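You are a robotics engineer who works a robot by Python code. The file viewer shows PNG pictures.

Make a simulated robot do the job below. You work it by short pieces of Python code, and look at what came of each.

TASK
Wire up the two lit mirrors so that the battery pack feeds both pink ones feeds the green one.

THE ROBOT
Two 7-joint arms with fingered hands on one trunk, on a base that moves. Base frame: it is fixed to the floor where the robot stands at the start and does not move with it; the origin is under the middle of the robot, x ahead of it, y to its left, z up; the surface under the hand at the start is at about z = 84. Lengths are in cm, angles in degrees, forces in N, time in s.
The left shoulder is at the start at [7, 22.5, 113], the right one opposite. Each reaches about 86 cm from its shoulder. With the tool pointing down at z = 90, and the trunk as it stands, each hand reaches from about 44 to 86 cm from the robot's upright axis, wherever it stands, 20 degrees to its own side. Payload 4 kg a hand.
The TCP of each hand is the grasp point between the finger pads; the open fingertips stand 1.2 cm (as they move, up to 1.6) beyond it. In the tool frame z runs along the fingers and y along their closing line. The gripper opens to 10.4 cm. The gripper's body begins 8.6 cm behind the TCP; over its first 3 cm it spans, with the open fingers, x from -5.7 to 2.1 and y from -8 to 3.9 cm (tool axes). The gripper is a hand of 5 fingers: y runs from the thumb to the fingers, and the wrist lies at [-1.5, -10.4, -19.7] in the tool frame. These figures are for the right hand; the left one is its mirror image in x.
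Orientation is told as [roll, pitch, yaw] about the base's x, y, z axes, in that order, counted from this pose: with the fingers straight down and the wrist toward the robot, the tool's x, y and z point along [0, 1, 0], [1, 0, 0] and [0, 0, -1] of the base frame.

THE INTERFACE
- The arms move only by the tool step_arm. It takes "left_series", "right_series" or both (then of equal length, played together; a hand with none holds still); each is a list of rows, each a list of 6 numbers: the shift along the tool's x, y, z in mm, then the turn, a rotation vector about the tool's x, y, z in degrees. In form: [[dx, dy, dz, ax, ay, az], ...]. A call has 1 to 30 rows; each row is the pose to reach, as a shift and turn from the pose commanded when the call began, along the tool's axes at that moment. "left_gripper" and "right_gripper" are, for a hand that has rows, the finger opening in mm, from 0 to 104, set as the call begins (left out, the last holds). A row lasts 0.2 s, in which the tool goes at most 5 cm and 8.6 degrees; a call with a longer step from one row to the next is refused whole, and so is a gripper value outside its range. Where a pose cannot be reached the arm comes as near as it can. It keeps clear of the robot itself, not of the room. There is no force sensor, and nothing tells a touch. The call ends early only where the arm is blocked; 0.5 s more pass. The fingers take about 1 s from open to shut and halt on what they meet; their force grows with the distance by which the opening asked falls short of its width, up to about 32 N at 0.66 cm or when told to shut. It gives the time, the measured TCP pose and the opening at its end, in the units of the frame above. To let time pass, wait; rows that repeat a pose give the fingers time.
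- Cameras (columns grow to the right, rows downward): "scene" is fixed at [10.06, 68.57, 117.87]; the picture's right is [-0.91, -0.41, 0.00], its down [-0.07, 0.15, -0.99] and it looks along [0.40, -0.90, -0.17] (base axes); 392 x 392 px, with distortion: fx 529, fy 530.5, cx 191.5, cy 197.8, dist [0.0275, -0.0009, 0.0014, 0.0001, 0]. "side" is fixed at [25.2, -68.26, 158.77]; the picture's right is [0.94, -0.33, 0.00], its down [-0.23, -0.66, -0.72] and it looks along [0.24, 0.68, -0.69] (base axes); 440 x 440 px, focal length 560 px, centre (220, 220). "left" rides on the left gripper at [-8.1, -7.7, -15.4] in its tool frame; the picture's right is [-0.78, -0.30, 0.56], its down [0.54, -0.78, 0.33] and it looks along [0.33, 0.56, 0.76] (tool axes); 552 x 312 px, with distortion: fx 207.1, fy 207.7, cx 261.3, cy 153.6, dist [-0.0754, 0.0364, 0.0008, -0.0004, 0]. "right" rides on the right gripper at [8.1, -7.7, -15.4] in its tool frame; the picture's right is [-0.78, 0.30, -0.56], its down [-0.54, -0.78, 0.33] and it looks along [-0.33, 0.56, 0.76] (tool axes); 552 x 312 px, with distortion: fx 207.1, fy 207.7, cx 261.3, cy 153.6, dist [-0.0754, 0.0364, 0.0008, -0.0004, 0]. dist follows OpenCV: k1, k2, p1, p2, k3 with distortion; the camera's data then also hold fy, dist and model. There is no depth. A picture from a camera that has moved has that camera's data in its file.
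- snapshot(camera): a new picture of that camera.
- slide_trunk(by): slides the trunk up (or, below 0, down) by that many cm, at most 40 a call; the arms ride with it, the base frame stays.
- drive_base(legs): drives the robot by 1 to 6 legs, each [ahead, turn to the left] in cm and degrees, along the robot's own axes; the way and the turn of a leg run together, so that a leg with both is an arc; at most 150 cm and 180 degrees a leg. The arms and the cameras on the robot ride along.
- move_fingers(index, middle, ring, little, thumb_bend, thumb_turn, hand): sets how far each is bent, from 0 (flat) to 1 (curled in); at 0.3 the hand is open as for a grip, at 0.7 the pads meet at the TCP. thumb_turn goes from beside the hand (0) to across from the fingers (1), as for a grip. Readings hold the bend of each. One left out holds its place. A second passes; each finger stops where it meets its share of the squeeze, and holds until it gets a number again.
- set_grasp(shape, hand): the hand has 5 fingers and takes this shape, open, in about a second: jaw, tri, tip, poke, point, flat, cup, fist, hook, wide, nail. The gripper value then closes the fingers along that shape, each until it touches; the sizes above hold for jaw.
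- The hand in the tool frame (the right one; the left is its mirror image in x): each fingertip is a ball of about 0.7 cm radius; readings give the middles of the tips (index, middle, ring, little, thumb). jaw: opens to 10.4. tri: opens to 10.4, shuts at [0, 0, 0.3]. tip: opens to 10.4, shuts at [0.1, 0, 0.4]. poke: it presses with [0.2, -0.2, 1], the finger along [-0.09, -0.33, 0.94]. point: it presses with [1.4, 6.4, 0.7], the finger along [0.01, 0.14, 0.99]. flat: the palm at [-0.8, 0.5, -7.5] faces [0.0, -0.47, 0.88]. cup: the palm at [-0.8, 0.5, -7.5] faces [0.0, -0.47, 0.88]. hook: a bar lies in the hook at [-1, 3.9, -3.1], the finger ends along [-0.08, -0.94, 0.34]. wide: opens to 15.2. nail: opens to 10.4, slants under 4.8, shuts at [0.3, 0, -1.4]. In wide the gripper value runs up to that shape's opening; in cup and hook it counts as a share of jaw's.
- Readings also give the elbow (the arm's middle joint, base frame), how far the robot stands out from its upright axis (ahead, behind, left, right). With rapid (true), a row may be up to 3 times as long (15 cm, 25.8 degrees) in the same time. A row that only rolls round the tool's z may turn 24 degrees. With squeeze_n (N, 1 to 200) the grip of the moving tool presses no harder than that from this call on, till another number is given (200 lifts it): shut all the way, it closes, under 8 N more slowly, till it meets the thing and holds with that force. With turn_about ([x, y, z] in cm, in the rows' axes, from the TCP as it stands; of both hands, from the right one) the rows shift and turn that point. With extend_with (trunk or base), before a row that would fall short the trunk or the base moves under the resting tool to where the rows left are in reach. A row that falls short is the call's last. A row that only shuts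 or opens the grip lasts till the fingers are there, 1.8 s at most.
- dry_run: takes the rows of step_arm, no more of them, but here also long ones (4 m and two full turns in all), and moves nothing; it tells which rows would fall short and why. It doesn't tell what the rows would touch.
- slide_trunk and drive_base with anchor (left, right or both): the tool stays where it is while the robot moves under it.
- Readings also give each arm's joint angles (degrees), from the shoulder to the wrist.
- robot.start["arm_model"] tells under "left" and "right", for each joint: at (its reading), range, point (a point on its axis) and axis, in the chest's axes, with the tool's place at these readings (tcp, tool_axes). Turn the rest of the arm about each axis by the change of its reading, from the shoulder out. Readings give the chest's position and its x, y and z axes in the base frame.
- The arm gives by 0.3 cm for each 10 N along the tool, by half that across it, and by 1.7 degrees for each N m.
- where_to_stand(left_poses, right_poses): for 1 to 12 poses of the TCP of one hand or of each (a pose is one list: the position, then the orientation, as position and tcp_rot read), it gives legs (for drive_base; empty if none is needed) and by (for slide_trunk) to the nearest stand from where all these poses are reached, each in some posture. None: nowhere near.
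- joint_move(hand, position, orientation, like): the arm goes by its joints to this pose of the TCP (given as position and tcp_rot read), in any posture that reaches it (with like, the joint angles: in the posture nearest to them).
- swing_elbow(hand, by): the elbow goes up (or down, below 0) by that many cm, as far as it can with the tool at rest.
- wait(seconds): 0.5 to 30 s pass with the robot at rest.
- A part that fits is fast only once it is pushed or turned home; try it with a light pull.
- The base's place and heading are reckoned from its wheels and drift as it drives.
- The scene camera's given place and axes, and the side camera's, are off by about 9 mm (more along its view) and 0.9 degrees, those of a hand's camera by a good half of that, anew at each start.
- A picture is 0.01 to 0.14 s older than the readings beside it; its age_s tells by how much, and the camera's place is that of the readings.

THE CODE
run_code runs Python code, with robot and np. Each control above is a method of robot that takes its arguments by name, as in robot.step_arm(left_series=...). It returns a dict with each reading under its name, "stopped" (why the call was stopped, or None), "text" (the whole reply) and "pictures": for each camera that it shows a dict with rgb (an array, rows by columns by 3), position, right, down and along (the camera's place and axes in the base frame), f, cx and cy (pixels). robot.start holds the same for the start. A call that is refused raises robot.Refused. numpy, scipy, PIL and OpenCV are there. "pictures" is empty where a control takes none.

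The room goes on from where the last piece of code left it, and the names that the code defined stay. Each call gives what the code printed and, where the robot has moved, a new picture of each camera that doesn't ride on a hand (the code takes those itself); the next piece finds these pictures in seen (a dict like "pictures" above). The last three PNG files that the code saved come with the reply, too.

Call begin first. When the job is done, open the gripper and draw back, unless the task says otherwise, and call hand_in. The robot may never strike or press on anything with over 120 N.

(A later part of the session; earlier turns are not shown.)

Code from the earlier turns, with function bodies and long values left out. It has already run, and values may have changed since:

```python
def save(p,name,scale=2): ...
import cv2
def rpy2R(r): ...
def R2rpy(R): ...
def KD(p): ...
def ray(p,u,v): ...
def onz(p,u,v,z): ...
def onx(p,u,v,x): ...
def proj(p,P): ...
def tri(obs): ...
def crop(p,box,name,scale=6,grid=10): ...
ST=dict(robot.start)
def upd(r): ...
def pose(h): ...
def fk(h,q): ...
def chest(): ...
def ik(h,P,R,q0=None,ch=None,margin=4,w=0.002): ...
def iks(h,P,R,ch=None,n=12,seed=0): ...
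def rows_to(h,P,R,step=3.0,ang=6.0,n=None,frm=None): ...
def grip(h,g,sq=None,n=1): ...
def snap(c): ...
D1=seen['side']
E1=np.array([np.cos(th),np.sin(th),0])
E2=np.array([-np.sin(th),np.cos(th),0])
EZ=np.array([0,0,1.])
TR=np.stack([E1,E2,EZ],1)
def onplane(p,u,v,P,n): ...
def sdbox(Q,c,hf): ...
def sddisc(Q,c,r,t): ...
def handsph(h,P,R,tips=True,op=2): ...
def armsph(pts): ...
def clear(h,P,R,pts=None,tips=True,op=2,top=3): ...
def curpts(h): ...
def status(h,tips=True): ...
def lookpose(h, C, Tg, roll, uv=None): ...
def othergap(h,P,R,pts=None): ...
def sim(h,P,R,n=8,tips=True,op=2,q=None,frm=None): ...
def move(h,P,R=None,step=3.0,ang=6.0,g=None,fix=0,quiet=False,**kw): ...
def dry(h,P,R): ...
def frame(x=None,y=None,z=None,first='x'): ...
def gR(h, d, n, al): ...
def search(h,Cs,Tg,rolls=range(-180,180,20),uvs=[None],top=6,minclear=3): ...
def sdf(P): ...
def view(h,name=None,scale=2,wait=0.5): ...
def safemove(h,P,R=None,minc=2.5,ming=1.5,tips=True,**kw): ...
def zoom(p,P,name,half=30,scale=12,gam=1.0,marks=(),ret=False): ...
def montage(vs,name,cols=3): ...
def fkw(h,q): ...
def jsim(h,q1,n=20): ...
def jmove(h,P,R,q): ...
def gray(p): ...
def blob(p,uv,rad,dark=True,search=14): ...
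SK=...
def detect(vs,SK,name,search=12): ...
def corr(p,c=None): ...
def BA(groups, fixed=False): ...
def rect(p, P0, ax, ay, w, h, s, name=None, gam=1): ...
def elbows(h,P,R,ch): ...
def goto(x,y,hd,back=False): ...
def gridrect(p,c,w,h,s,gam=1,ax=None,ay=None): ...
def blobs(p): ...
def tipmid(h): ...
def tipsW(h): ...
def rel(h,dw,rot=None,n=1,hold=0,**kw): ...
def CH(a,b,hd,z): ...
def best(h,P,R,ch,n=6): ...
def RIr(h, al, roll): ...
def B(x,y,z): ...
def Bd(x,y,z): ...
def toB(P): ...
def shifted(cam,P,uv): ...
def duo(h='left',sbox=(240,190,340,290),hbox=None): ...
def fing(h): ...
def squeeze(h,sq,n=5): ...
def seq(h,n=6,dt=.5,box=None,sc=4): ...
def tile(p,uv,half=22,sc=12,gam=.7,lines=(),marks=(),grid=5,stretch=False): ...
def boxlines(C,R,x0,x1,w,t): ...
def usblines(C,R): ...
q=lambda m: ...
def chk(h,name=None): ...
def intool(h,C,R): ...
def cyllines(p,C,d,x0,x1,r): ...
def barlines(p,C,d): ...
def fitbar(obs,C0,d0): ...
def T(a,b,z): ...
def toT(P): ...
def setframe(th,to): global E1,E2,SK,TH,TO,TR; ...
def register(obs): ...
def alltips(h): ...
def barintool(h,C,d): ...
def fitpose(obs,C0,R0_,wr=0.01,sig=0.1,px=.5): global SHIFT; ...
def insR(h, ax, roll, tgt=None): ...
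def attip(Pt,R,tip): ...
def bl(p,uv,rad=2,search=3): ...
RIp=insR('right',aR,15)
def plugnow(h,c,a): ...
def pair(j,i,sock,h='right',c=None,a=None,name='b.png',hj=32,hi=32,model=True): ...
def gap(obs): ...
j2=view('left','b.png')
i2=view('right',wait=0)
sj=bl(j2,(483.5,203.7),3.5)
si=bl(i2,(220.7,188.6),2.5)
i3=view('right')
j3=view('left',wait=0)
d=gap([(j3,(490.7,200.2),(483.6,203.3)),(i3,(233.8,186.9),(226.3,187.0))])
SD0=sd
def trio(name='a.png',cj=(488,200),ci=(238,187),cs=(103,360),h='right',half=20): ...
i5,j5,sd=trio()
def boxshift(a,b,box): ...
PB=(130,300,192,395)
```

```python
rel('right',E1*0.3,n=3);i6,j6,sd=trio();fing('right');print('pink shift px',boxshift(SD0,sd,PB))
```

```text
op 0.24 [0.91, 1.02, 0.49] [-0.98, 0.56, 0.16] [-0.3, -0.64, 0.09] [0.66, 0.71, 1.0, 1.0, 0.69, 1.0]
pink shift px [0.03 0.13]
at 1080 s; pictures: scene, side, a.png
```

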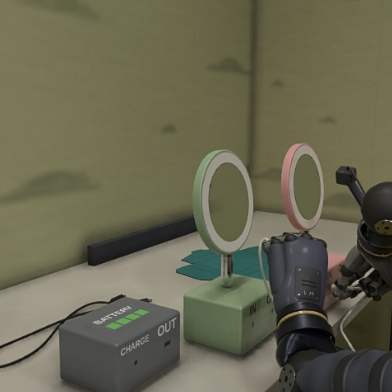

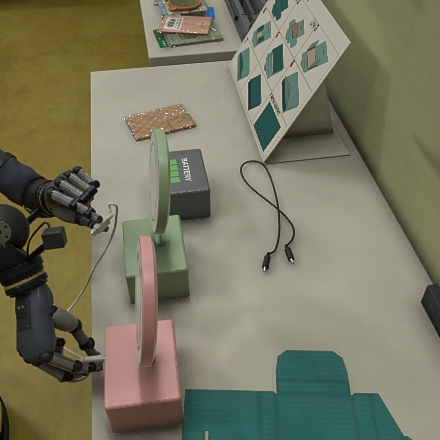

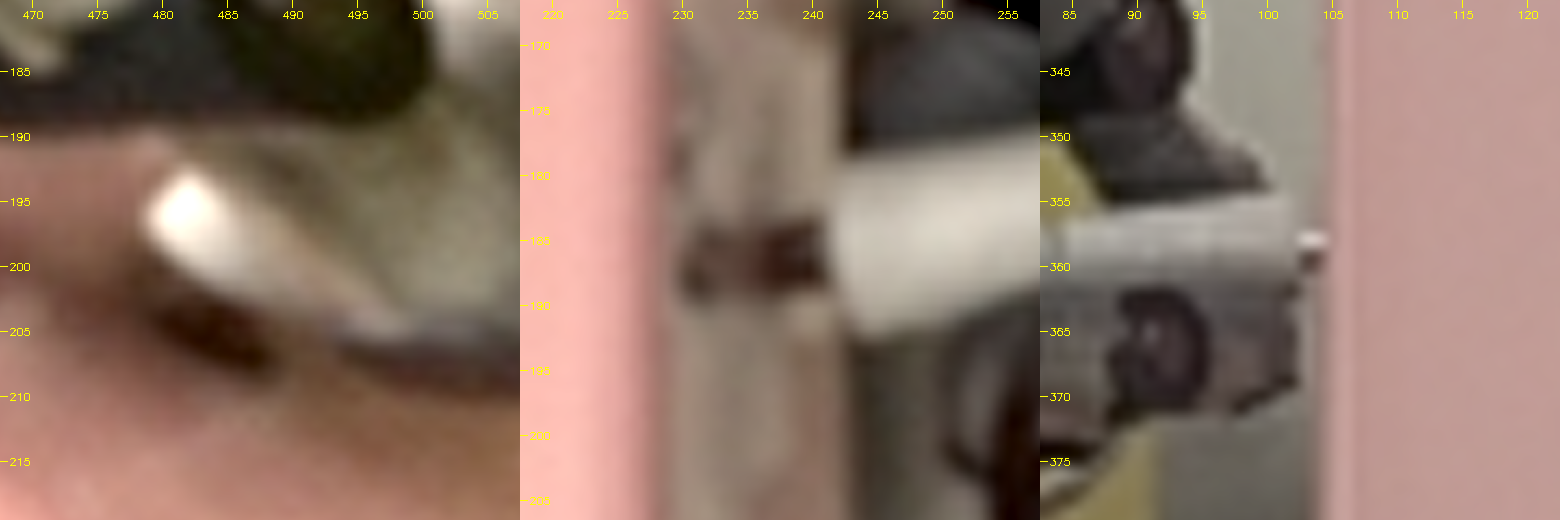

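```python
import inspect
status('right');status('left')
print(fing('right'))
print(RIp)
```

```text
right P [ 19.87 -22.34  87.96] T [ 26.43 -15.52  87.94] rpy [36.6, 12.8, -122.7] op 0.24 q [30.7, 8.4, -27.8, 74.2, -19.6, -91.9, 142.5] elb [-17.91, -12.97, 102.12] [(0.5, 'pbox', 'ttip'), (2.7, 'table', 'itip'), (4.4, 'pdisc', 'cam')]
left P [25.96 -5.37 98.41] T [28.61  2.38 98.39] rpy [79.1, -75.8, -136.6] op 0.81 q [36.3, 1.0, -47.2, 36.9, 7.7, 61.1, 6.7] elb [-1.92, 32.11, 103.68] [(3.9, 'table', 'wrist'), (5.4, 'gbox', 'thumb'), (5.5, 'gdisc', 'ttip')]
op 0.24 [0.91, 1.02, 0.49] [-0.98, 0.56, 0.16] [-0.3, -0.64, 0.09] [0.66, 0.71, 1.0, 1.0, 0.69, 1.0]
None
[[ 0.61 -0.52  0.6 ]
 [-0.54 -0.83 -0.16]
 [ 0.58 -0.23 -0.78]]
at 1080 s; pictures: none, as the robot has not moved
```

```python
i,j,sd=trio('a.png')
save(j,'b.png',2);save(i,'c.png',2)
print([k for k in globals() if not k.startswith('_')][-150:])
```

```text
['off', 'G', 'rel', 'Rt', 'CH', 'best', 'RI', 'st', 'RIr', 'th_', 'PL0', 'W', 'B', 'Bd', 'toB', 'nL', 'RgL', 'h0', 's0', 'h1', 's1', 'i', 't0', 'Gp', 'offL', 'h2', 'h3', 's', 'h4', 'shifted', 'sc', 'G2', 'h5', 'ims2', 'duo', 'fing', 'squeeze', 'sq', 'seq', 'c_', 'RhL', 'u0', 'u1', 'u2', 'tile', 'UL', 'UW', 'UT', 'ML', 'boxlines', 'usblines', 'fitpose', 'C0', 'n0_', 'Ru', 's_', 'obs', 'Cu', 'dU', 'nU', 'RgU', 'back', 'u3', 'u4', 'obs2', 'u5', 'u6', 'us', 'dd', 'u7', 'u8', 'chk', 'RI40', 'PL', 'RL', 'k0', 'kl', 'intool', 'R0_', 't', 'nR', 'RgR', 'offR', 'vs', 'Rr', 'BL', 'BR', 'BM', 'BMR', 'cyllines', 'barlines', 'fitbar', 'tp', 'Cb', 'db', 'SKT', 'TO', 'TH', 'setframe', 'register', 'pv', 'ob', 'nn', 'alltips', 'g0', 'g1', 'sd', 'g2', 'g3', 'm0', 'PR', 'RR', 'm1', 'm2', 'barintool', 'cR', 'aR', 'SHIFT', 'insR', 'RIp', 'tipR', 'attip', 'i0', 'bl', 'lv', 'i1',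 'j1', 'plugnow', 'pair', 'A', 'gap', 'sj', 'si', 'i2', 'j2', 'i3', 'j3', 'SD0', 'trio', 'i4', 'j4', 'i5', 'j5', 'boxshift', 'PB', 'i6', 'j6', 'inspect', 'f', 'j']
at 1081 s; pictures: scene, side, a.png, b.png, c.png
```

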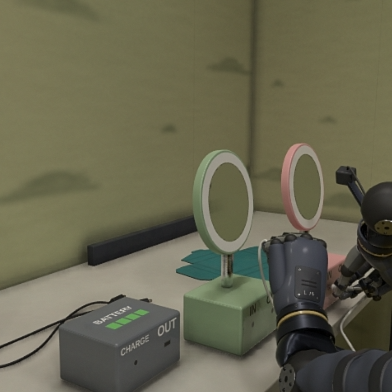

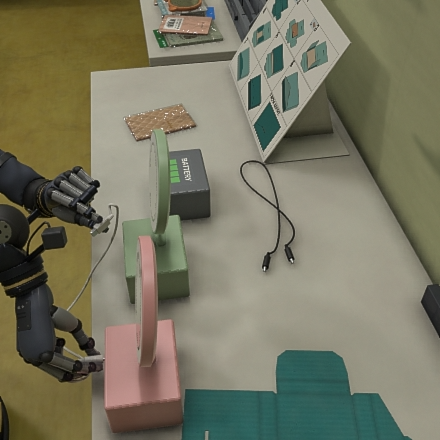

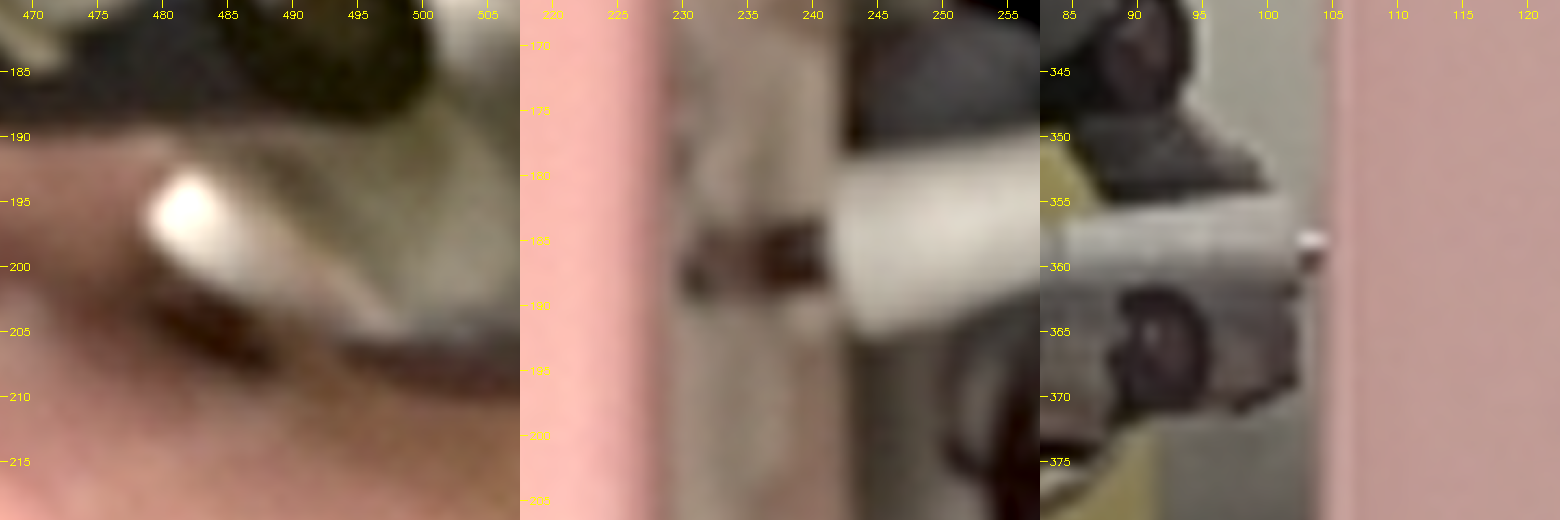

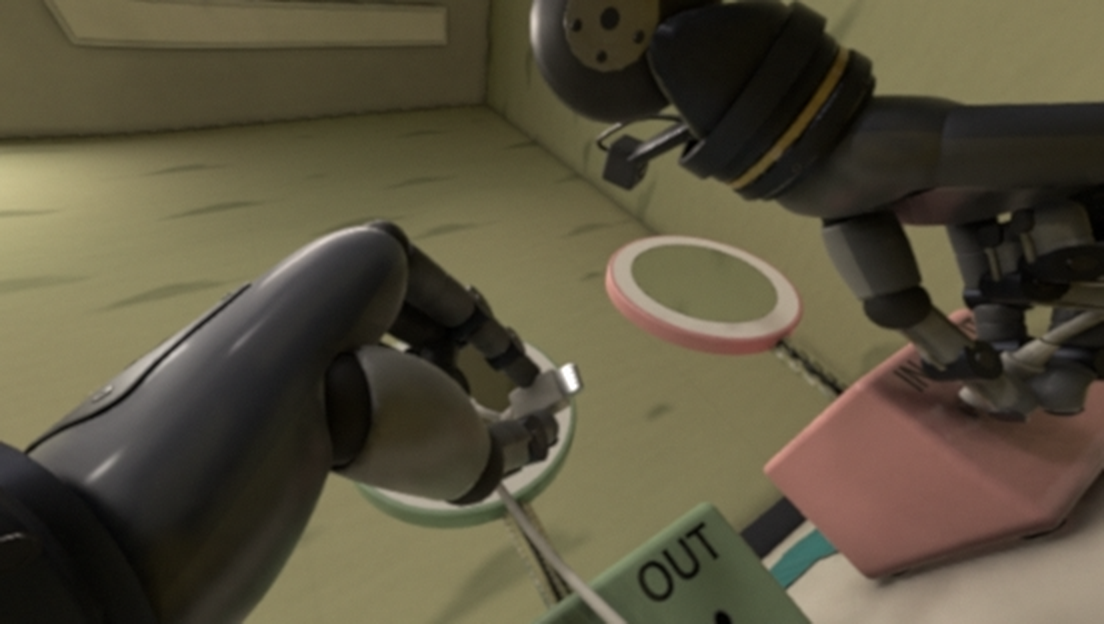

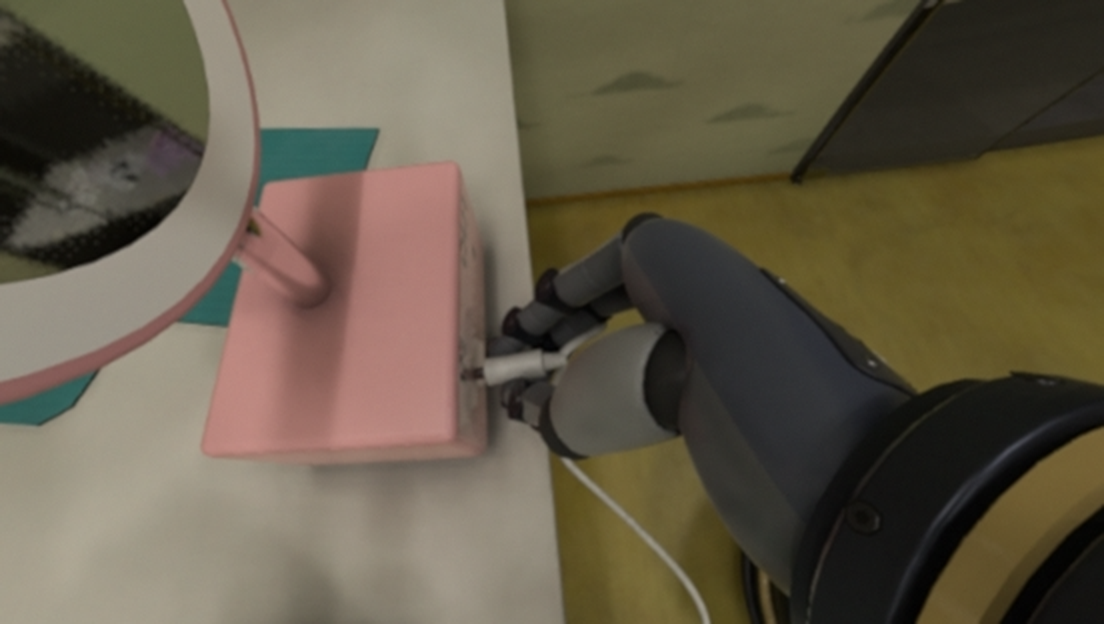

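```python
print(SK['pIN'],toT(SK['pIN']))
```

```text
[ 21.59 -23.16  88.09] [ 28.29 -15.94  88.07]
at 1081 s; pictures: none, as the robot has not moved
```

```python
S=SK['pIN']
def rgrid(p,P0,w=7,h=7,s=100,ax=None,ay=None,gam=.8):
    ax=E1 if ax is None else ax; ay=-E2 if ay is None else ay
    im=rect(p,P0,ax,ay,w,h,s,gam=gam).copy()
    for k in range(-int(w/2),int(w/2)+1):
        x=int(w*s/2+k*s)
        for m in range(-int(h/2),int(h/2)+1):
            y=int(h*s/2+m*s);cv2.drawMarker(im,(x,y),(255,255,0) if (k or m) else (255,0,0),cv2.MARKER_CROSS,10,1)
    return {'rgb':im}
montage([rgrid(i,S-E1*1.5),rgrid(sd,S-E1*1.5)],'a.png',2)
montage([rgrid(i,T(33.3,-19.1,91.05),16,16,44),rgrid(sd,T(33.3,-19.1,91.05),16,16,44)],'b.png',2)
montage([rgrid(j,S-E1*1.5,ax=E1,ay=-EZ,gam=.7)],'c.png',1)
print(toT(corr(i)['position']),toT(corr(j)['position']),toT(sd['position']))
```

```text
[ 25.08 -10.95 106.04] [13.98  8.37 90.14] [ 41.8  -59.13 158.75]
at 1081 s; pictures: a.png, b.png, c.png
```

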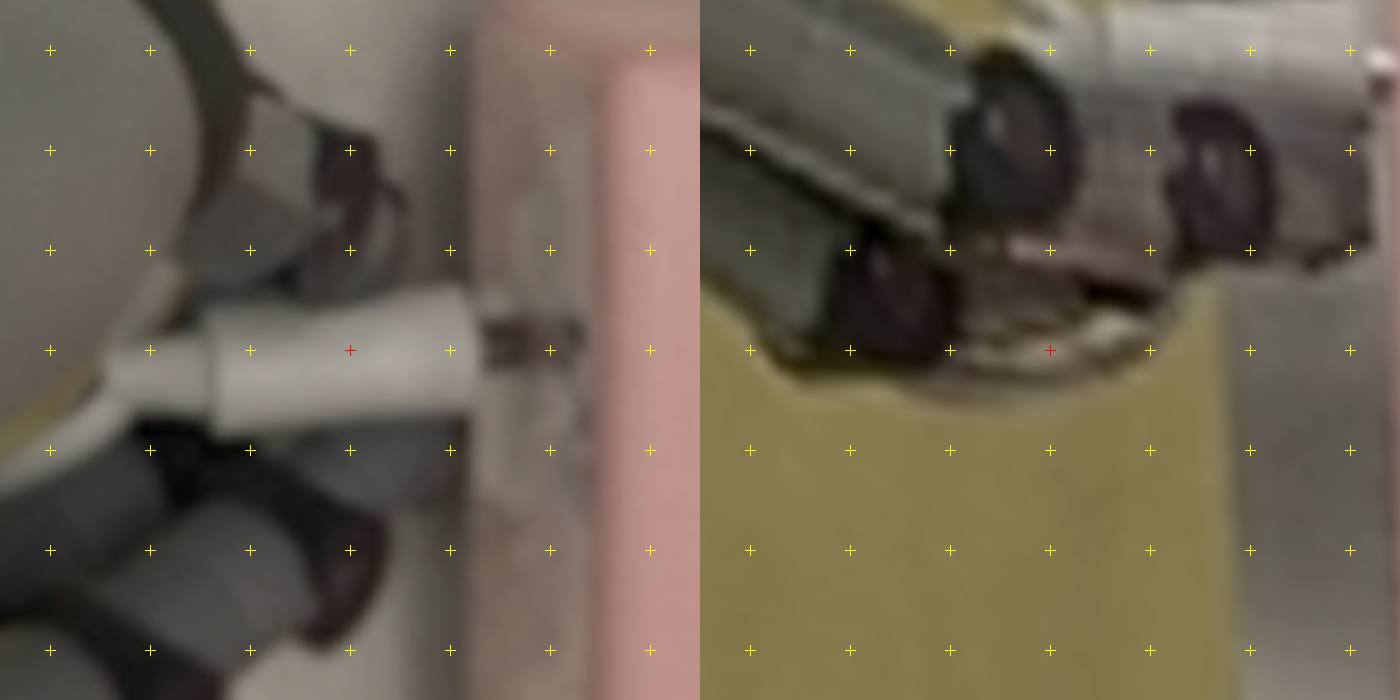

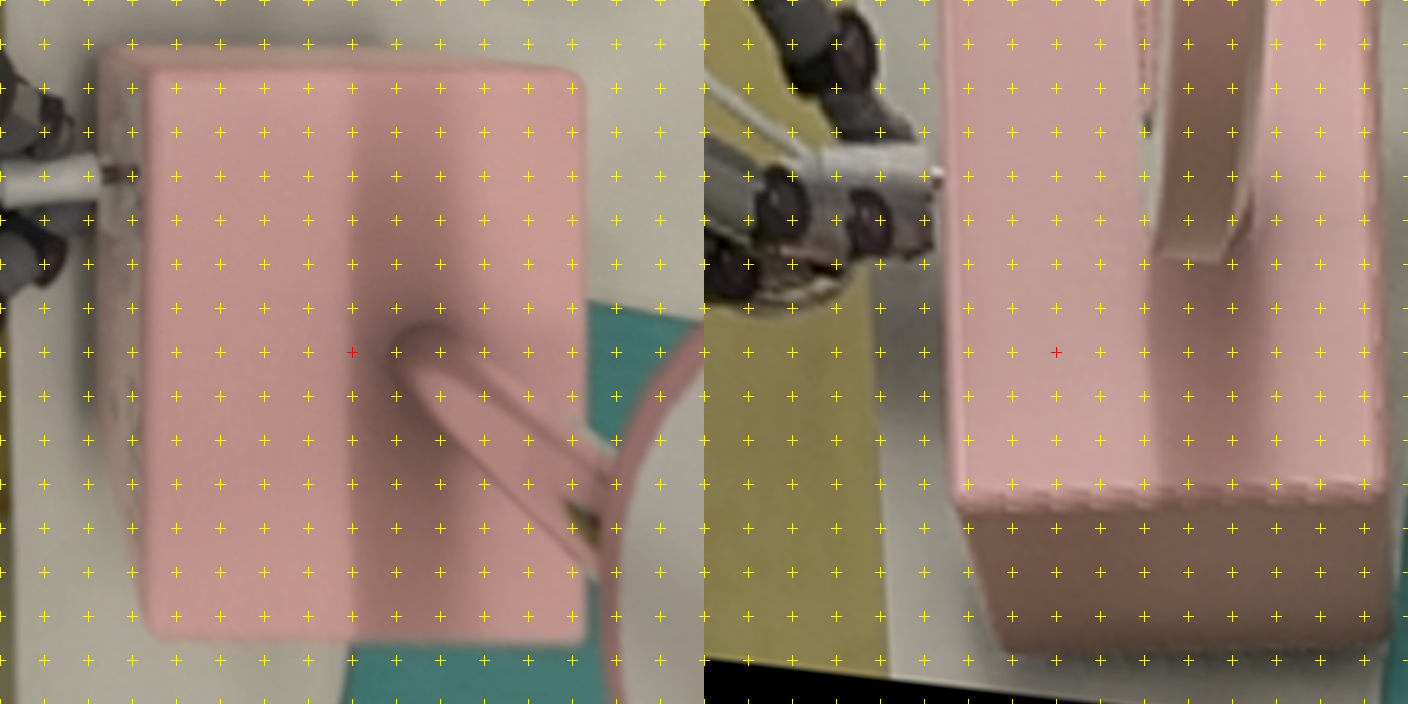

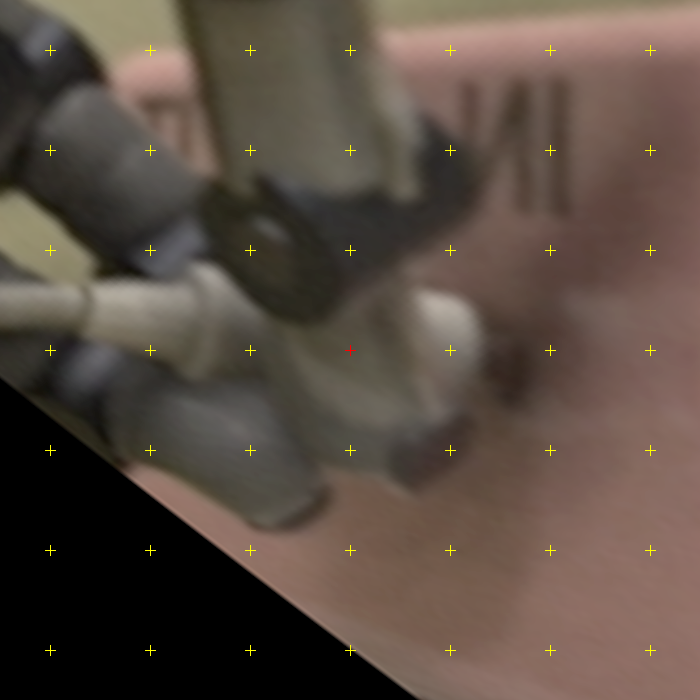

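```python
def relp(h,Pw,dw=(0,0,0),rot=(0,0,0),n=2,hold=1,**kw):
    P,R=pose(h);d=R.T@np.array(dw,float)*10;rv=R.T@np.array(rot,float)
    rows=[list(map(float,np.r_[d,rv]*(i+1)/n)) for i in range(n)];rows+= [rows[-1]]*hold
    return upd(robot.step_arm(**{h+'_series':rows},turn_about=list(map(float,R.T@(np.array(Pw)-P))),**kw))
# tail (-E1) must go down and toward +E2
def tailrot(db,dz):  # degrees
    return np.cross(-E1,E2*db+EZ*dz)
relp('right',S,dw=-E1*0.15,rot=tailrot(3.5,-5),n=4)
status('right');fing('right')
def look3(name='a.png',h='right',S=None):
    i=view(h);j=view('left' if h=='right' else 'right',wait=0);sd=snap('side')
    montage([rgrid(i,S-E1*1.5,6,5,85),rgrid(j,S-E1*1.5,6,5,85,ax=E1,ay=-EZ,gam=.7),rgrid(sd,S+T(-1.5-2.4,3,0)-T(0,0,0)+E1*2.2,6,5,85)],name,3);return i,j,sd
i,j,sd=look3(S=S);print(boxshift(SD0,sd,PB))
```

```text
right P [ 19.94 -22.27  87.86] T [ 26.48 -15.44  87.84] rpy [41.5, 15.2, -125.0] op 0.24 q [29.4, 8.2, -28.7, 74.5, -22.0, -90.0, 149.5] elb [-18.55, -12.5, 101.58] [(0.4, 'pbox', 'ttip'), (2.6, 'table', 'itip'), (5.8, 'pdisc', 'cam')]
op 0.24 [0.91, 1.02, 0.49] [-0.98, 0.56, 0.16] [-0.21, -0.5, 0.15] [0.66, 0.71, 1.0, 1.0, 0.69, 1.0]
[ 0.05 -0.21]
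at 1083 s; pictures: scene, side, a.png
```

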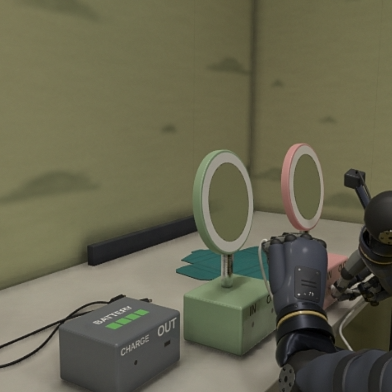

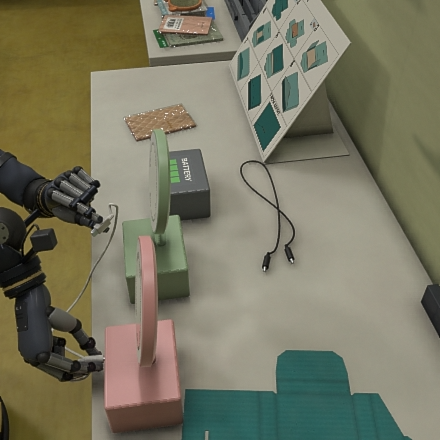

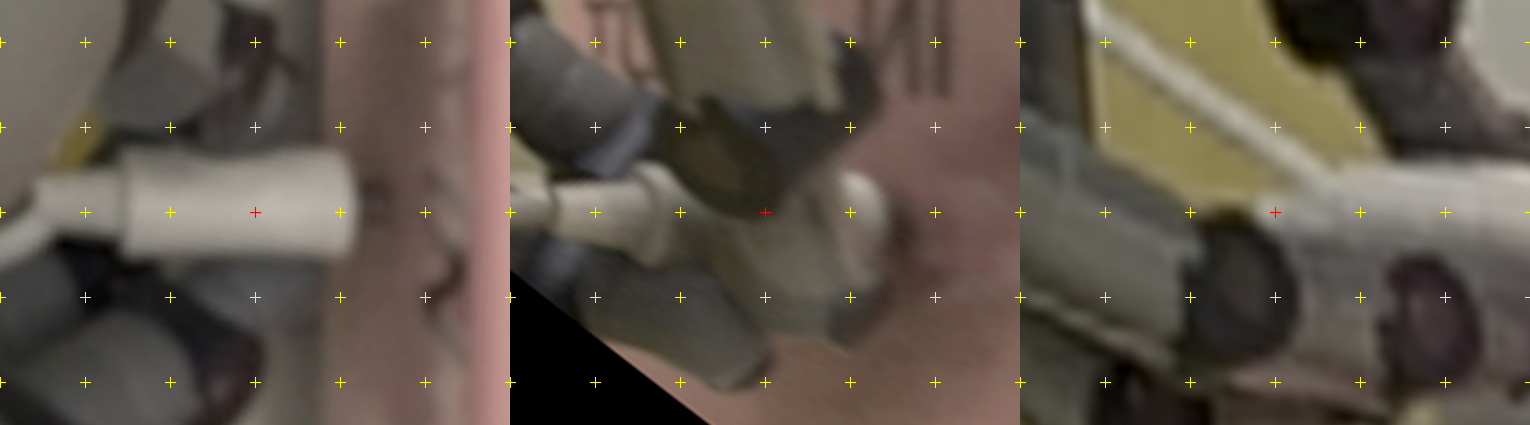

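```python
SOFF=E1*2.2+E2*3.0
def look3(name='a.png',h='right',S=None,soff=SOFF):
    i=view(h);j=view('left' if h=='right' else 'right',wait=0);sd=snap('side')
    montage([rgrid(i,S-E1*1.5,6,5,85),rgrid(j,S-E1*1.5,6,5,85,ax=E1,ay=-EZ,gam=.7),rgrid(sd,S-E1*1.5+soff,6,5,85)],name,3);return i,j,sd
i,j,sd=look3('b.png',S=S)
rel('right',E1*0.25,n=3,hold=1)
status('right');fing('right')
i,j,sd=look3(S=S);print(boxshift(SD0,sd,PB))
```

```text
right P [ 20.1  -22.24  87.71] T [ 26.63 -15.37  87.69] rpy [41.4, 15.0, -125.0] op 0.24 q [29.5, 8.1, -28.6, 74.0, -21.9, -89.8, 149.5] elb [-18.44, -12.3, 102.03] [(0.3, 'pbox', 'ttip'), (2.5, 'table', 'itip'), (5.6, 'pdisc', 'cam')]
op 0.24 [0.91, 1.02, 0.49] [-0.98, 0.56, 0.16] [-0.21, -0.5, 0.15] [0.66, 0.71, 1.0, 1.0, 0.69, 1.0]
[ 0.04 -0.11]
at 1085 s; pictures: scene, side, b.png, a.png
```

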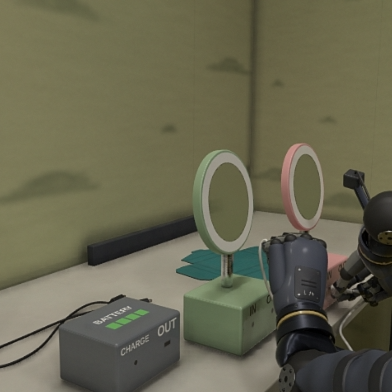

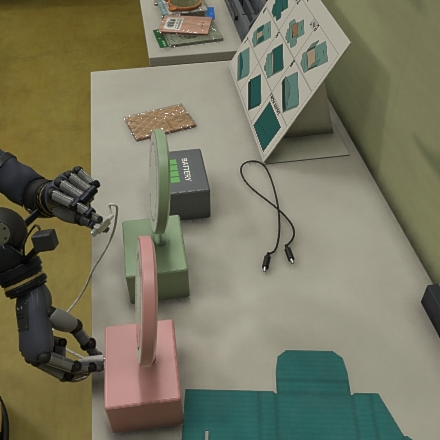

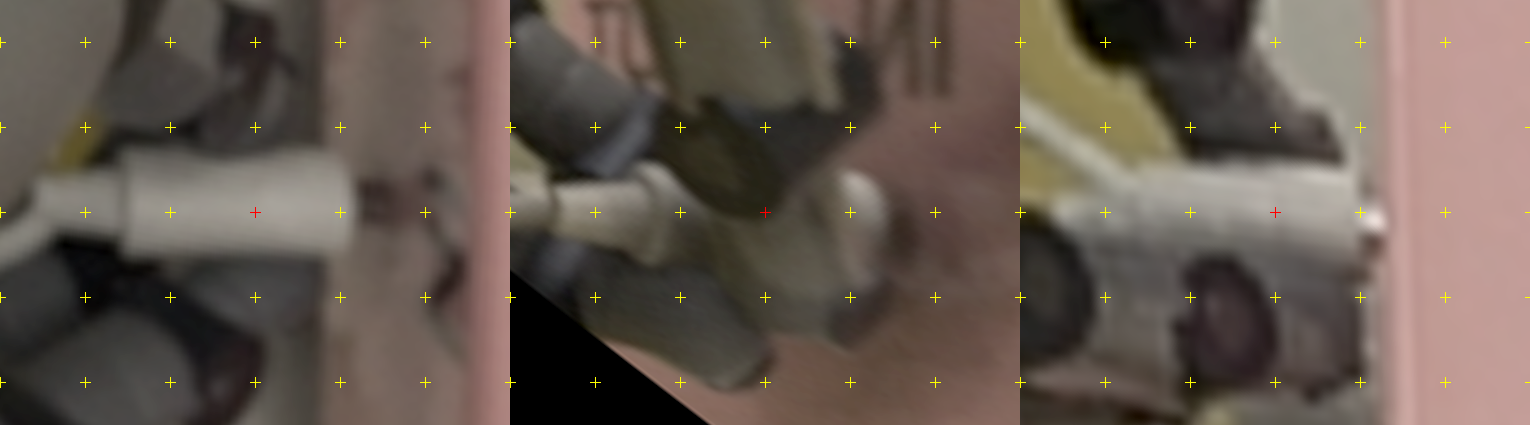

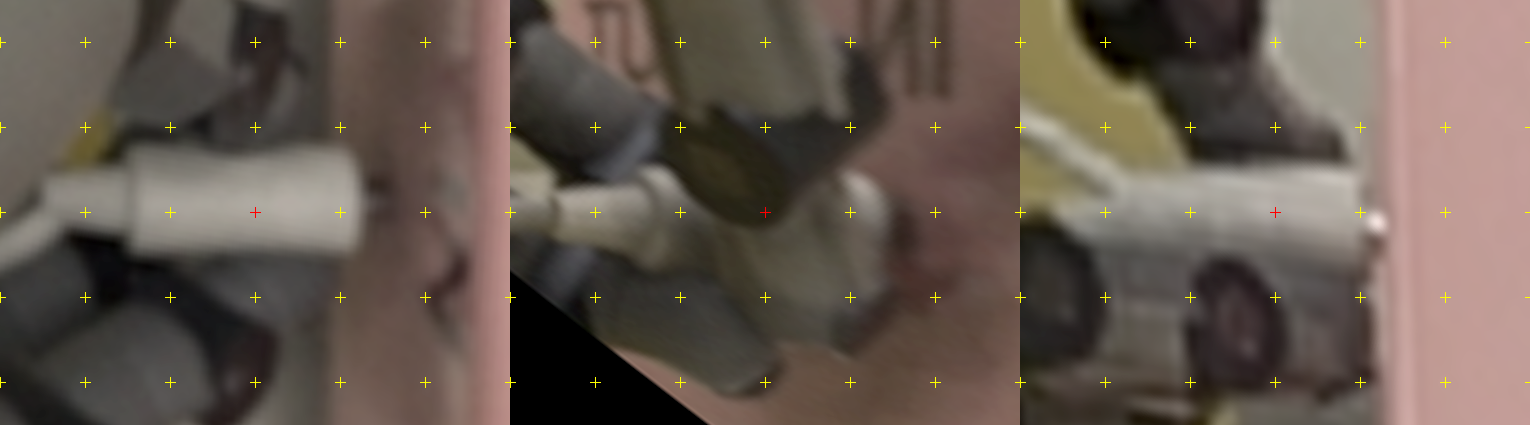

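```python
def trk(a,b,uv,half):
    g=lambda p:cv2.cvtColor(np.ascontiguousarray(p['rgb']).astype(np.uint8),cv2.COLOR_RGB2GRAY).astype(np.float32)
    A,Bq=g(a),g(b);hx,hy=half if hasattr(half,'__len__') else (half,half)
    u,v=int(round(uv[0])),int(round(uv[1]));t=A[v-hy:v+hy+1,u-hx:u+hx+1]
    m=8;r=cv2.matchTemplate(Bq[v-hy-m:v+hy+m+1,u-hx-m:u+hx+m+1],t,cv2.TM_CCOEFF_NORMED);y,x=np.unravel_index(r.argmax(),r.shape)
    w=np.array([[1,0,u-hx+x-m],[0,1,v-hy+y-m]],np.float32)
    try: cc,w=cv2.findTransformECC(t,Bq,w,cv2.MOTION_TRANSLATION,(3,100,1e-6),None,1)
    except Exception as e: pass
    return (w[:,2]-[u-hx,v-hy]).round(2)
def front(sd,vs=(355,356),u=(96,105)):
    g=np.asarray(sd['rgb']).astype(float).mean(2);return g[vs[0]:vs[1]+1,u[0]:u[1]+2].mean(0).round()
sd0,j0=sd,j;log=[(i,j,sd)]
print(front(sd))
for k in range(4):
    rel('right',-E1*0.15,n=2,hold=1)
    i=view('right');j=view('left',wait=0);sd=snap('side');log.append((i,j,sd))
    print(k,toT(pose('right')[0]),ST['right_tcp_rot'],'hand',trk(sd0,sd,(60,365),14),'idx',trk(sd0,sd,(91,366),4),'plug',trk(j0,j,(482,196),4),front(sd),boxshift(SD0,sd,PB))
montage([rgrid(l[2],S-E1*1.5+SOFF,6,5,50) for l in log]+[rgrid(l[1],S-E1*1.5,6,5,50,ax=E1,ay=-EZ,gam=.7) for l in log]+[rgrid(l[0],S-E1*1.5,6,5,50) for l in log],'a.png',5)
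```

```text
[135. 143. 153. 160. 166. 166. 163. 124. 119. 132. 156.]
0 [ 26.63 -15.37  87.72] [41.4, 15.1, -125.0] hand [-0.07 -0.04] idx [-0.04 -0.01] plug [ 0.01 -0.32] [136. 150. 154. 160. 166. 164. 162. 127. 120. 132. 155.] [ 0.06 -0.14]
1 [ 26.53 -15.31  87.66] [41.5, 15.1, -124.8] hand [-0.42  0.25] idx [-0.35  0.17] plug [ 0.07 -1.48] [137. 145. 154. 158. 164. 168. 164. 128. 122. 132. 155.] [ 0.03 -0.17]
2 [ 26.35 -15.34  87.67] [41.5, 15.1, -124.8] hand [-1.19 -0.56] idx [-0.89 -0.67] plug [-0.79 -1.27] [162. 163. 166. 168. 170. 170. 168. 120. 118. 130. 154.] [ 0.04 -0.17]
3 [ 26.32 -15.34  87.74] [41.5, 15.1, -124.8] hand [-2.1  -1.17] idx [-1.47 -1.78] plug [ 0.21 -2.72] [163. 164. 167. 170. 171. 172. 169. 120. 117. 129. 150.] [ 0.05 -0.23]
at 1091 s; pictures: scene, side, a.png
```

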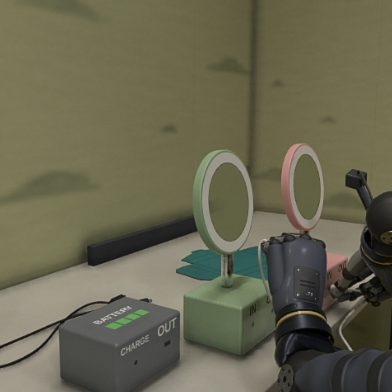

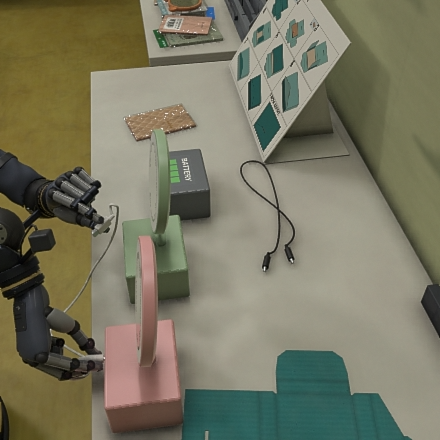

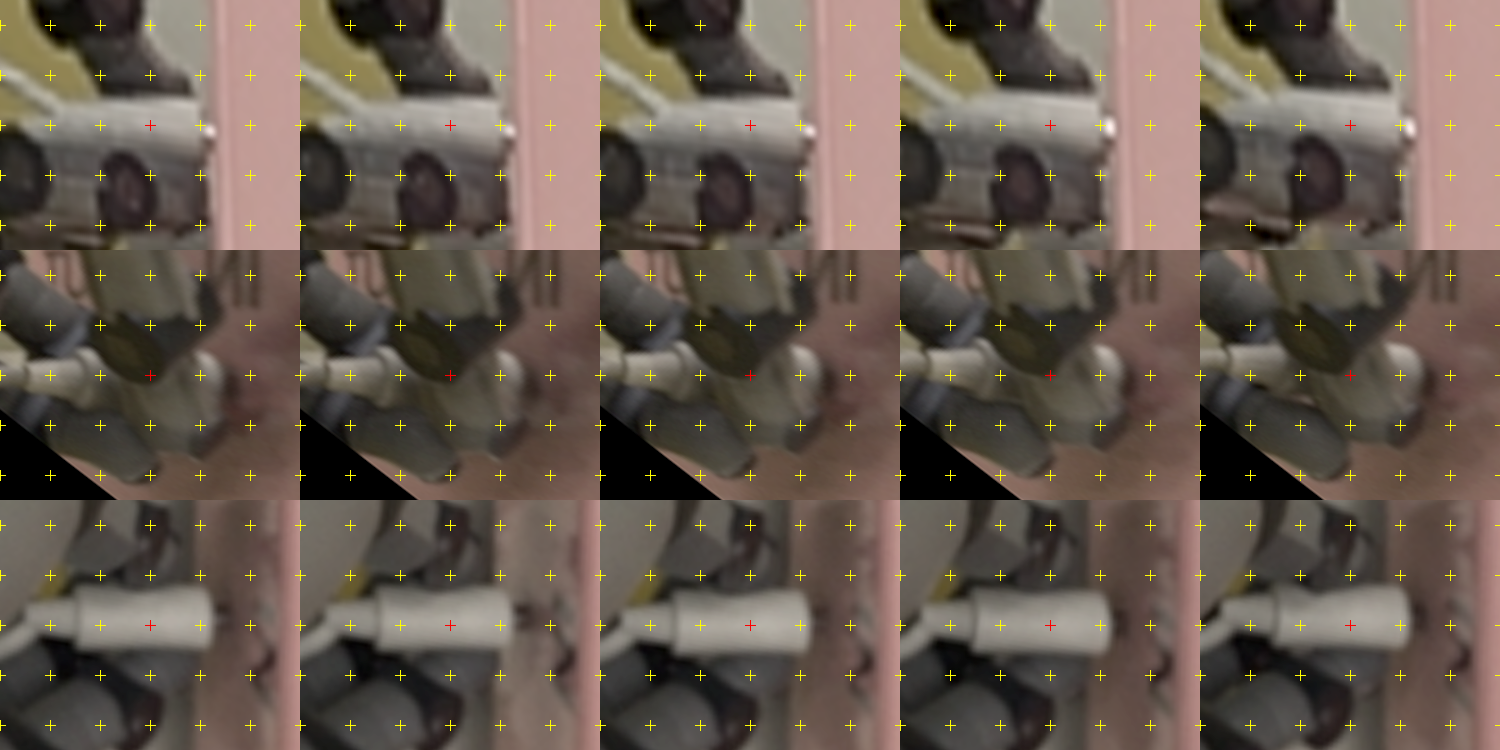

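```python
def step(h,d,tag='',S=None,rot=None):
    if d is not None:
        if rot is None: rel(h,d,n=2,hold=1)
        else: relp(h,S,d,rot)
    i=view(h);j=view('left' if h=='right' else 'right',wait=0);sd=snap('side');log.append((i,j,sd))
    print(tag,toT(pose(h)[0]),ST[h+'_tcp_rot'],'hand',trk(sd0,sd,(60,365),14),front(sd,u=(100,105)),boxshift(SD0,sd,PB),'op',ST[h+'_opening'],ST[h+'_bend'])
def showlog(S,name='a.png',soff=SOFF):
    n=len(log);s=min(70,int(1560/n/6))
    montage([rgrid(l[2],S-E1*1.5+soff,6,5,s) for l in log]+[rgrid(l[1],S-E1*1.5,6,5,s,ax=E1,ay=-EZ,gam=.7) for l in log]+[rgrid(l[0],S-E1*1.5,6,5,s) for l in log],name,n)
log=[]
step('right',E1*0.25,'neutral')
squeeze('right',22);step('right',None,'sq22')
step('right',E1*0.3,'push3')
step('right',E1*0.2,'push5')
showlog(S)
```

```text
neutral [ 26.4  -15.45  87.86] [41.4, 15.0, -124.9] hand [-0.9  -1.03] [170. 170. 170. 124. 116. 129. 150.] [ 0.06 -0.21] op 0.0 [0.65, 0.71, 1.0, 1.0, 0.7, 1.0]
sq22 [ 26.54 -15.31  87.74] [41.4, 15.0, -124.9] hand [-0.39 -1.3 ] [166. 165. 166. 141. 121. 131. 153.] [ 0.04 -0.18] op 0.0 [0.66, 0.72, 1.0, 1.0, 0.71, 1.0]
push3 [ 26.59 -15.33  87.74] [41.4, 14.9, -124.9] hand [-0.03 -1.21] [166. 165. 165. 139. 120. 131. 152.] [ 0.08 -0.18] op 0.0 [0.66, 0.72, 1.0, 1.0, 0.71, 1.0]
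push5 [ 26.73 -15.35  87.75] [41.4, 14.9, -124.9] hand [ 1.32 -2.05] [161. 163. 163. 162. 145. 111. 136.] [ 0.41 -0.58] op 0.0 [0.66, 0.72, 1.0, 1.0, 0.71, 1.0]
at 1097 s; pictures: scene, side, a.png
```

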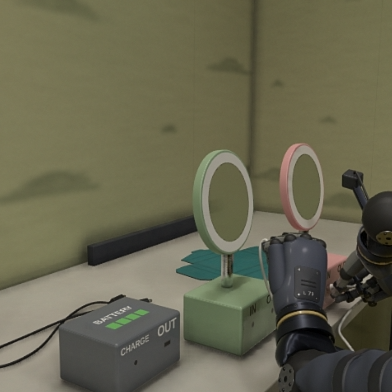

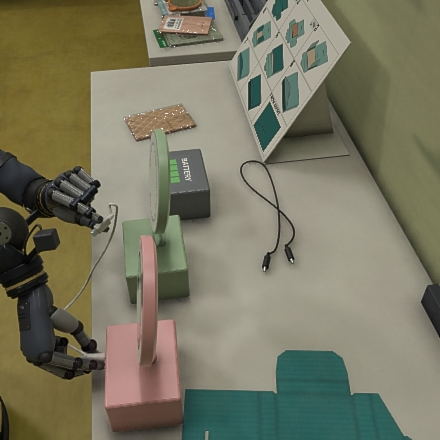

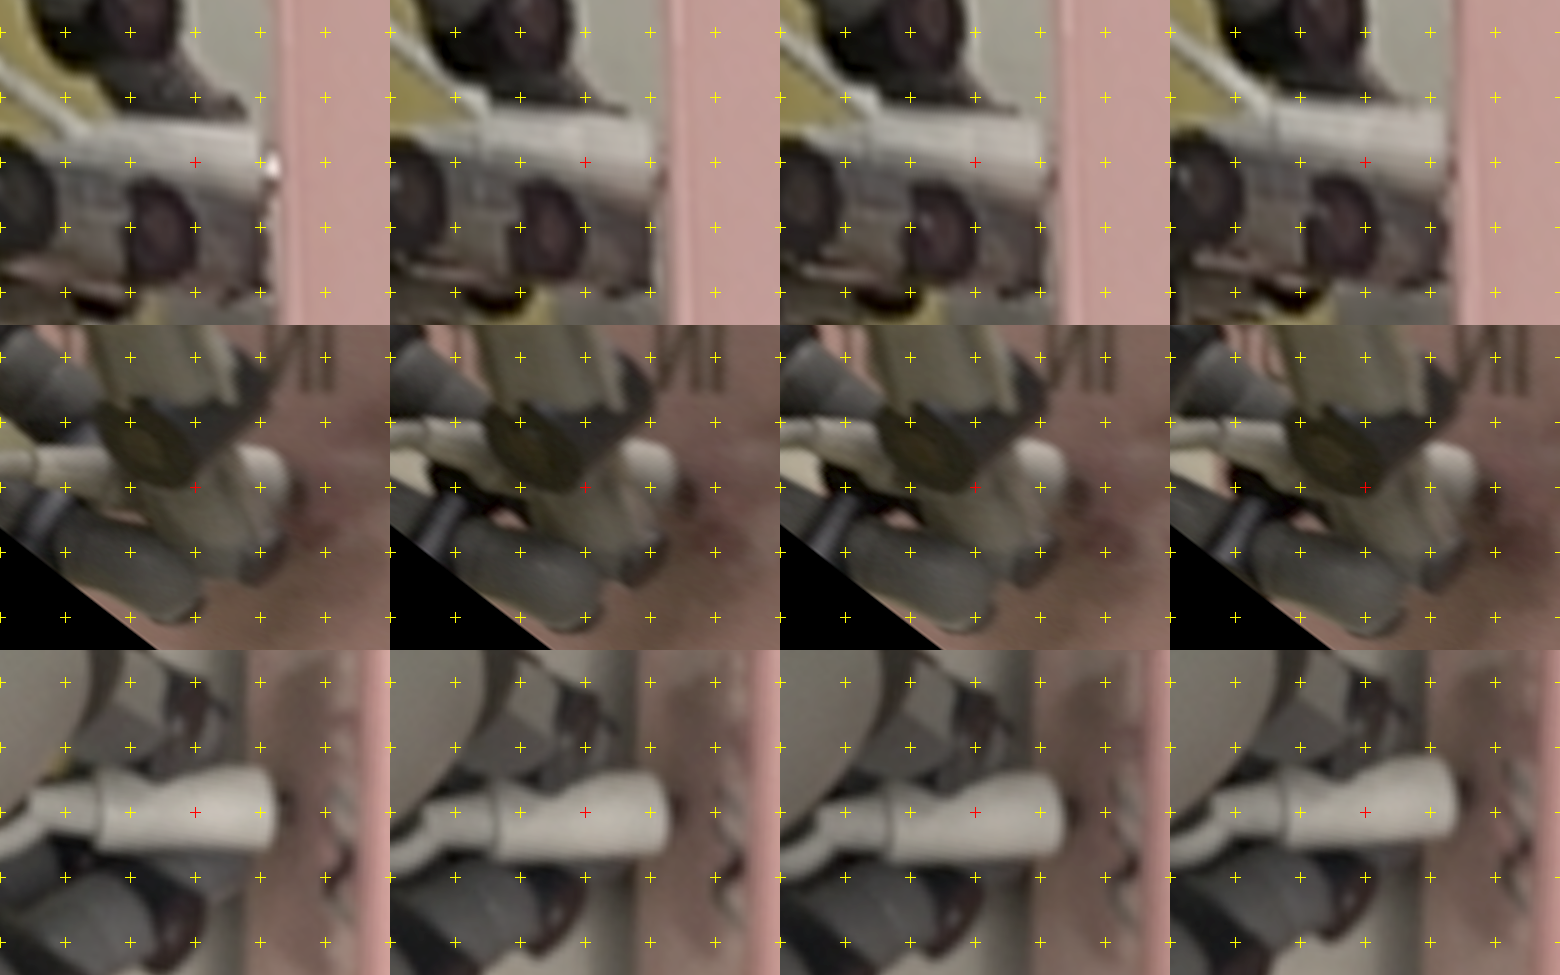

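```python
log=[]
rel('right',-E1*0.3,n=2,hold=1,squeeze_n=13)
step('right',None,'-3')
step('right',-E1*0.25,'-5.5')
step('right',-E1*0.2,'-7.5')
step('right',-E1*0.2,'-9.5')
showlog(S);fing('right')
```

```text
-3 [ 26.66 -15.27  87.5 ] [41.3, 15.0, -124.9] hand [ 0.69 -1.4 ] [165. 167. 166. 166. 143. 106. 135.] [ 0.44 -0.55] op 0.0 [0.67, 0.71, 1.0, 1.0, 0.7, 1.0]
-5.5 [ 26.62 -15.28  87.53] [41.4, 15.2, -124.8] hand [ 0.46 -1.41] [166. 168. 165. 165. 150. 110. 129.] [ 0.87 -0.55] op 0.0 [0.67, 0.71, 1.0, 1.0, 0.7, 1.0]
-7.5 [ 26.39 -15.33  87.58] [41.5, 15.1, -124.7] hand [-0.41 -1.14] [170. 170. 168. 169. 146. 104. 136.] [ 0.41 -0.67] op 0.0 [0.69, 0.71, 1.0, 1.0, 0.7, 1.0]
-9.5 [ 26.45 -15.46  87.56] [41.5, 15.1, -124.7] hand [-1.06 -1.  ] [169. 169. 165. 170. 135. 104. 137.] [ 0.38 -0.67] op 0.0 [0.7, 0.71, 1.0, 1.0, 0.7, 1.0]
op 0.0 [0.94, 0.54, 0.43] [-0.89, 0.33, 0.35] [0.03, -0.28, 0.19] [0.7, 0.71, 1.0, 1.0, 0.7, 1.0]
at 1103 s; pictures: scene, side, a.png
```

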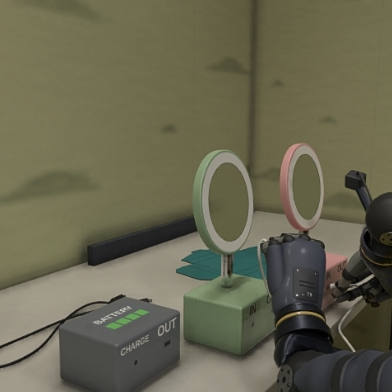

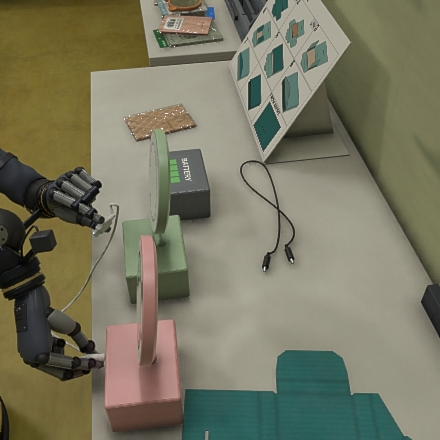

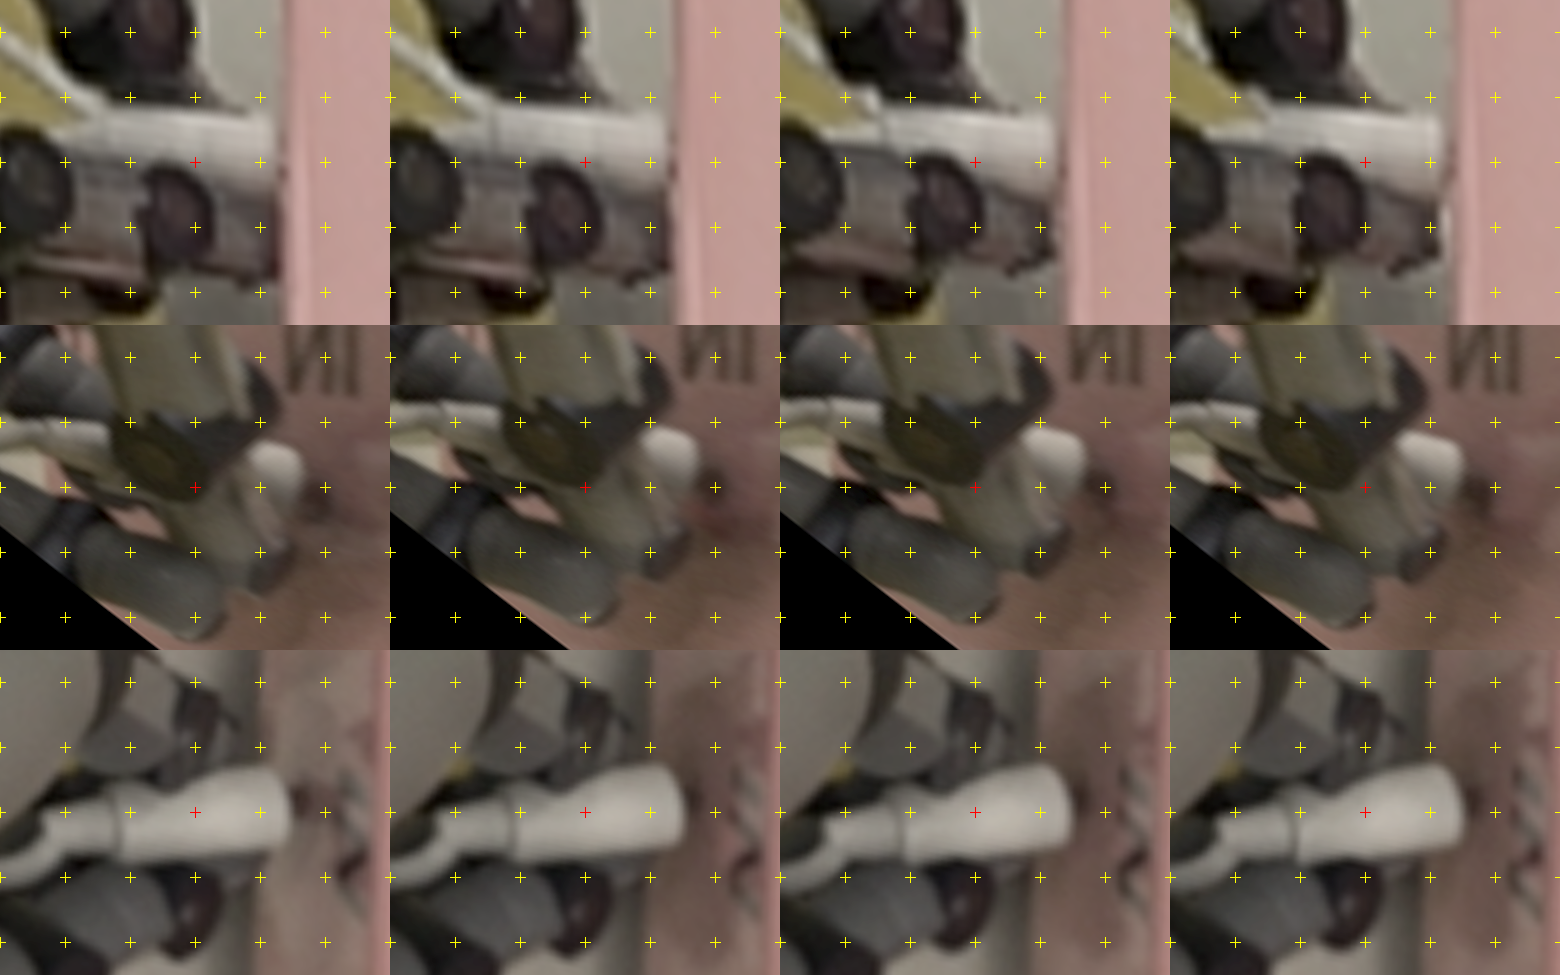

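```python
log=[]
step('right',-E1*0.2-EZ*0.1,'-11.5')
step('right',-E1*0.2-EZ*0.1,'-13.5')
showlog(S);fing('right')
i,j,sd=log[-1]
montage([tile(j,(490,200),half=26,sc=10,gam=.7,stretch=True),tile(i,(250,185),half=26,sc=10,gam=.8,stretch=True),tile(sd,(90,358),half=26,sc=10,gam=.8)],'b.png',3)
```

```text
-11.5 [ 26.17 -15.48  87.61] [41.5, 15.0, -124.7] hand [-2.33 -0.91] [168. 169. 164. 168. 126. 104. 137.] [ 0.38 -0.66] op 0.0 [0.7, 0.71, 1.0, 1.0, 0.7, 1.0]
-13.5 [ 25.82 -15.37  87.67] [41.6, 15.1, -124.8] hand [-5.77 -0.91] [ 90. 101. 103. 107. 106. 113. 138.] [ 0.4 -0.7] op 0.0 [0.7, 0.71, 1.0, 1.0, 0.7, 1.0]
op 0.0 [0.97, 0.26, 0.47] [-0.87, 0.32, 0.44] [0.04, -0.28, 0.3] [0.7, 0.71, 1.0, 1.0, 0.7, 1.0]
at 1106 s; pictures: scene, side, a.png, b.png
```

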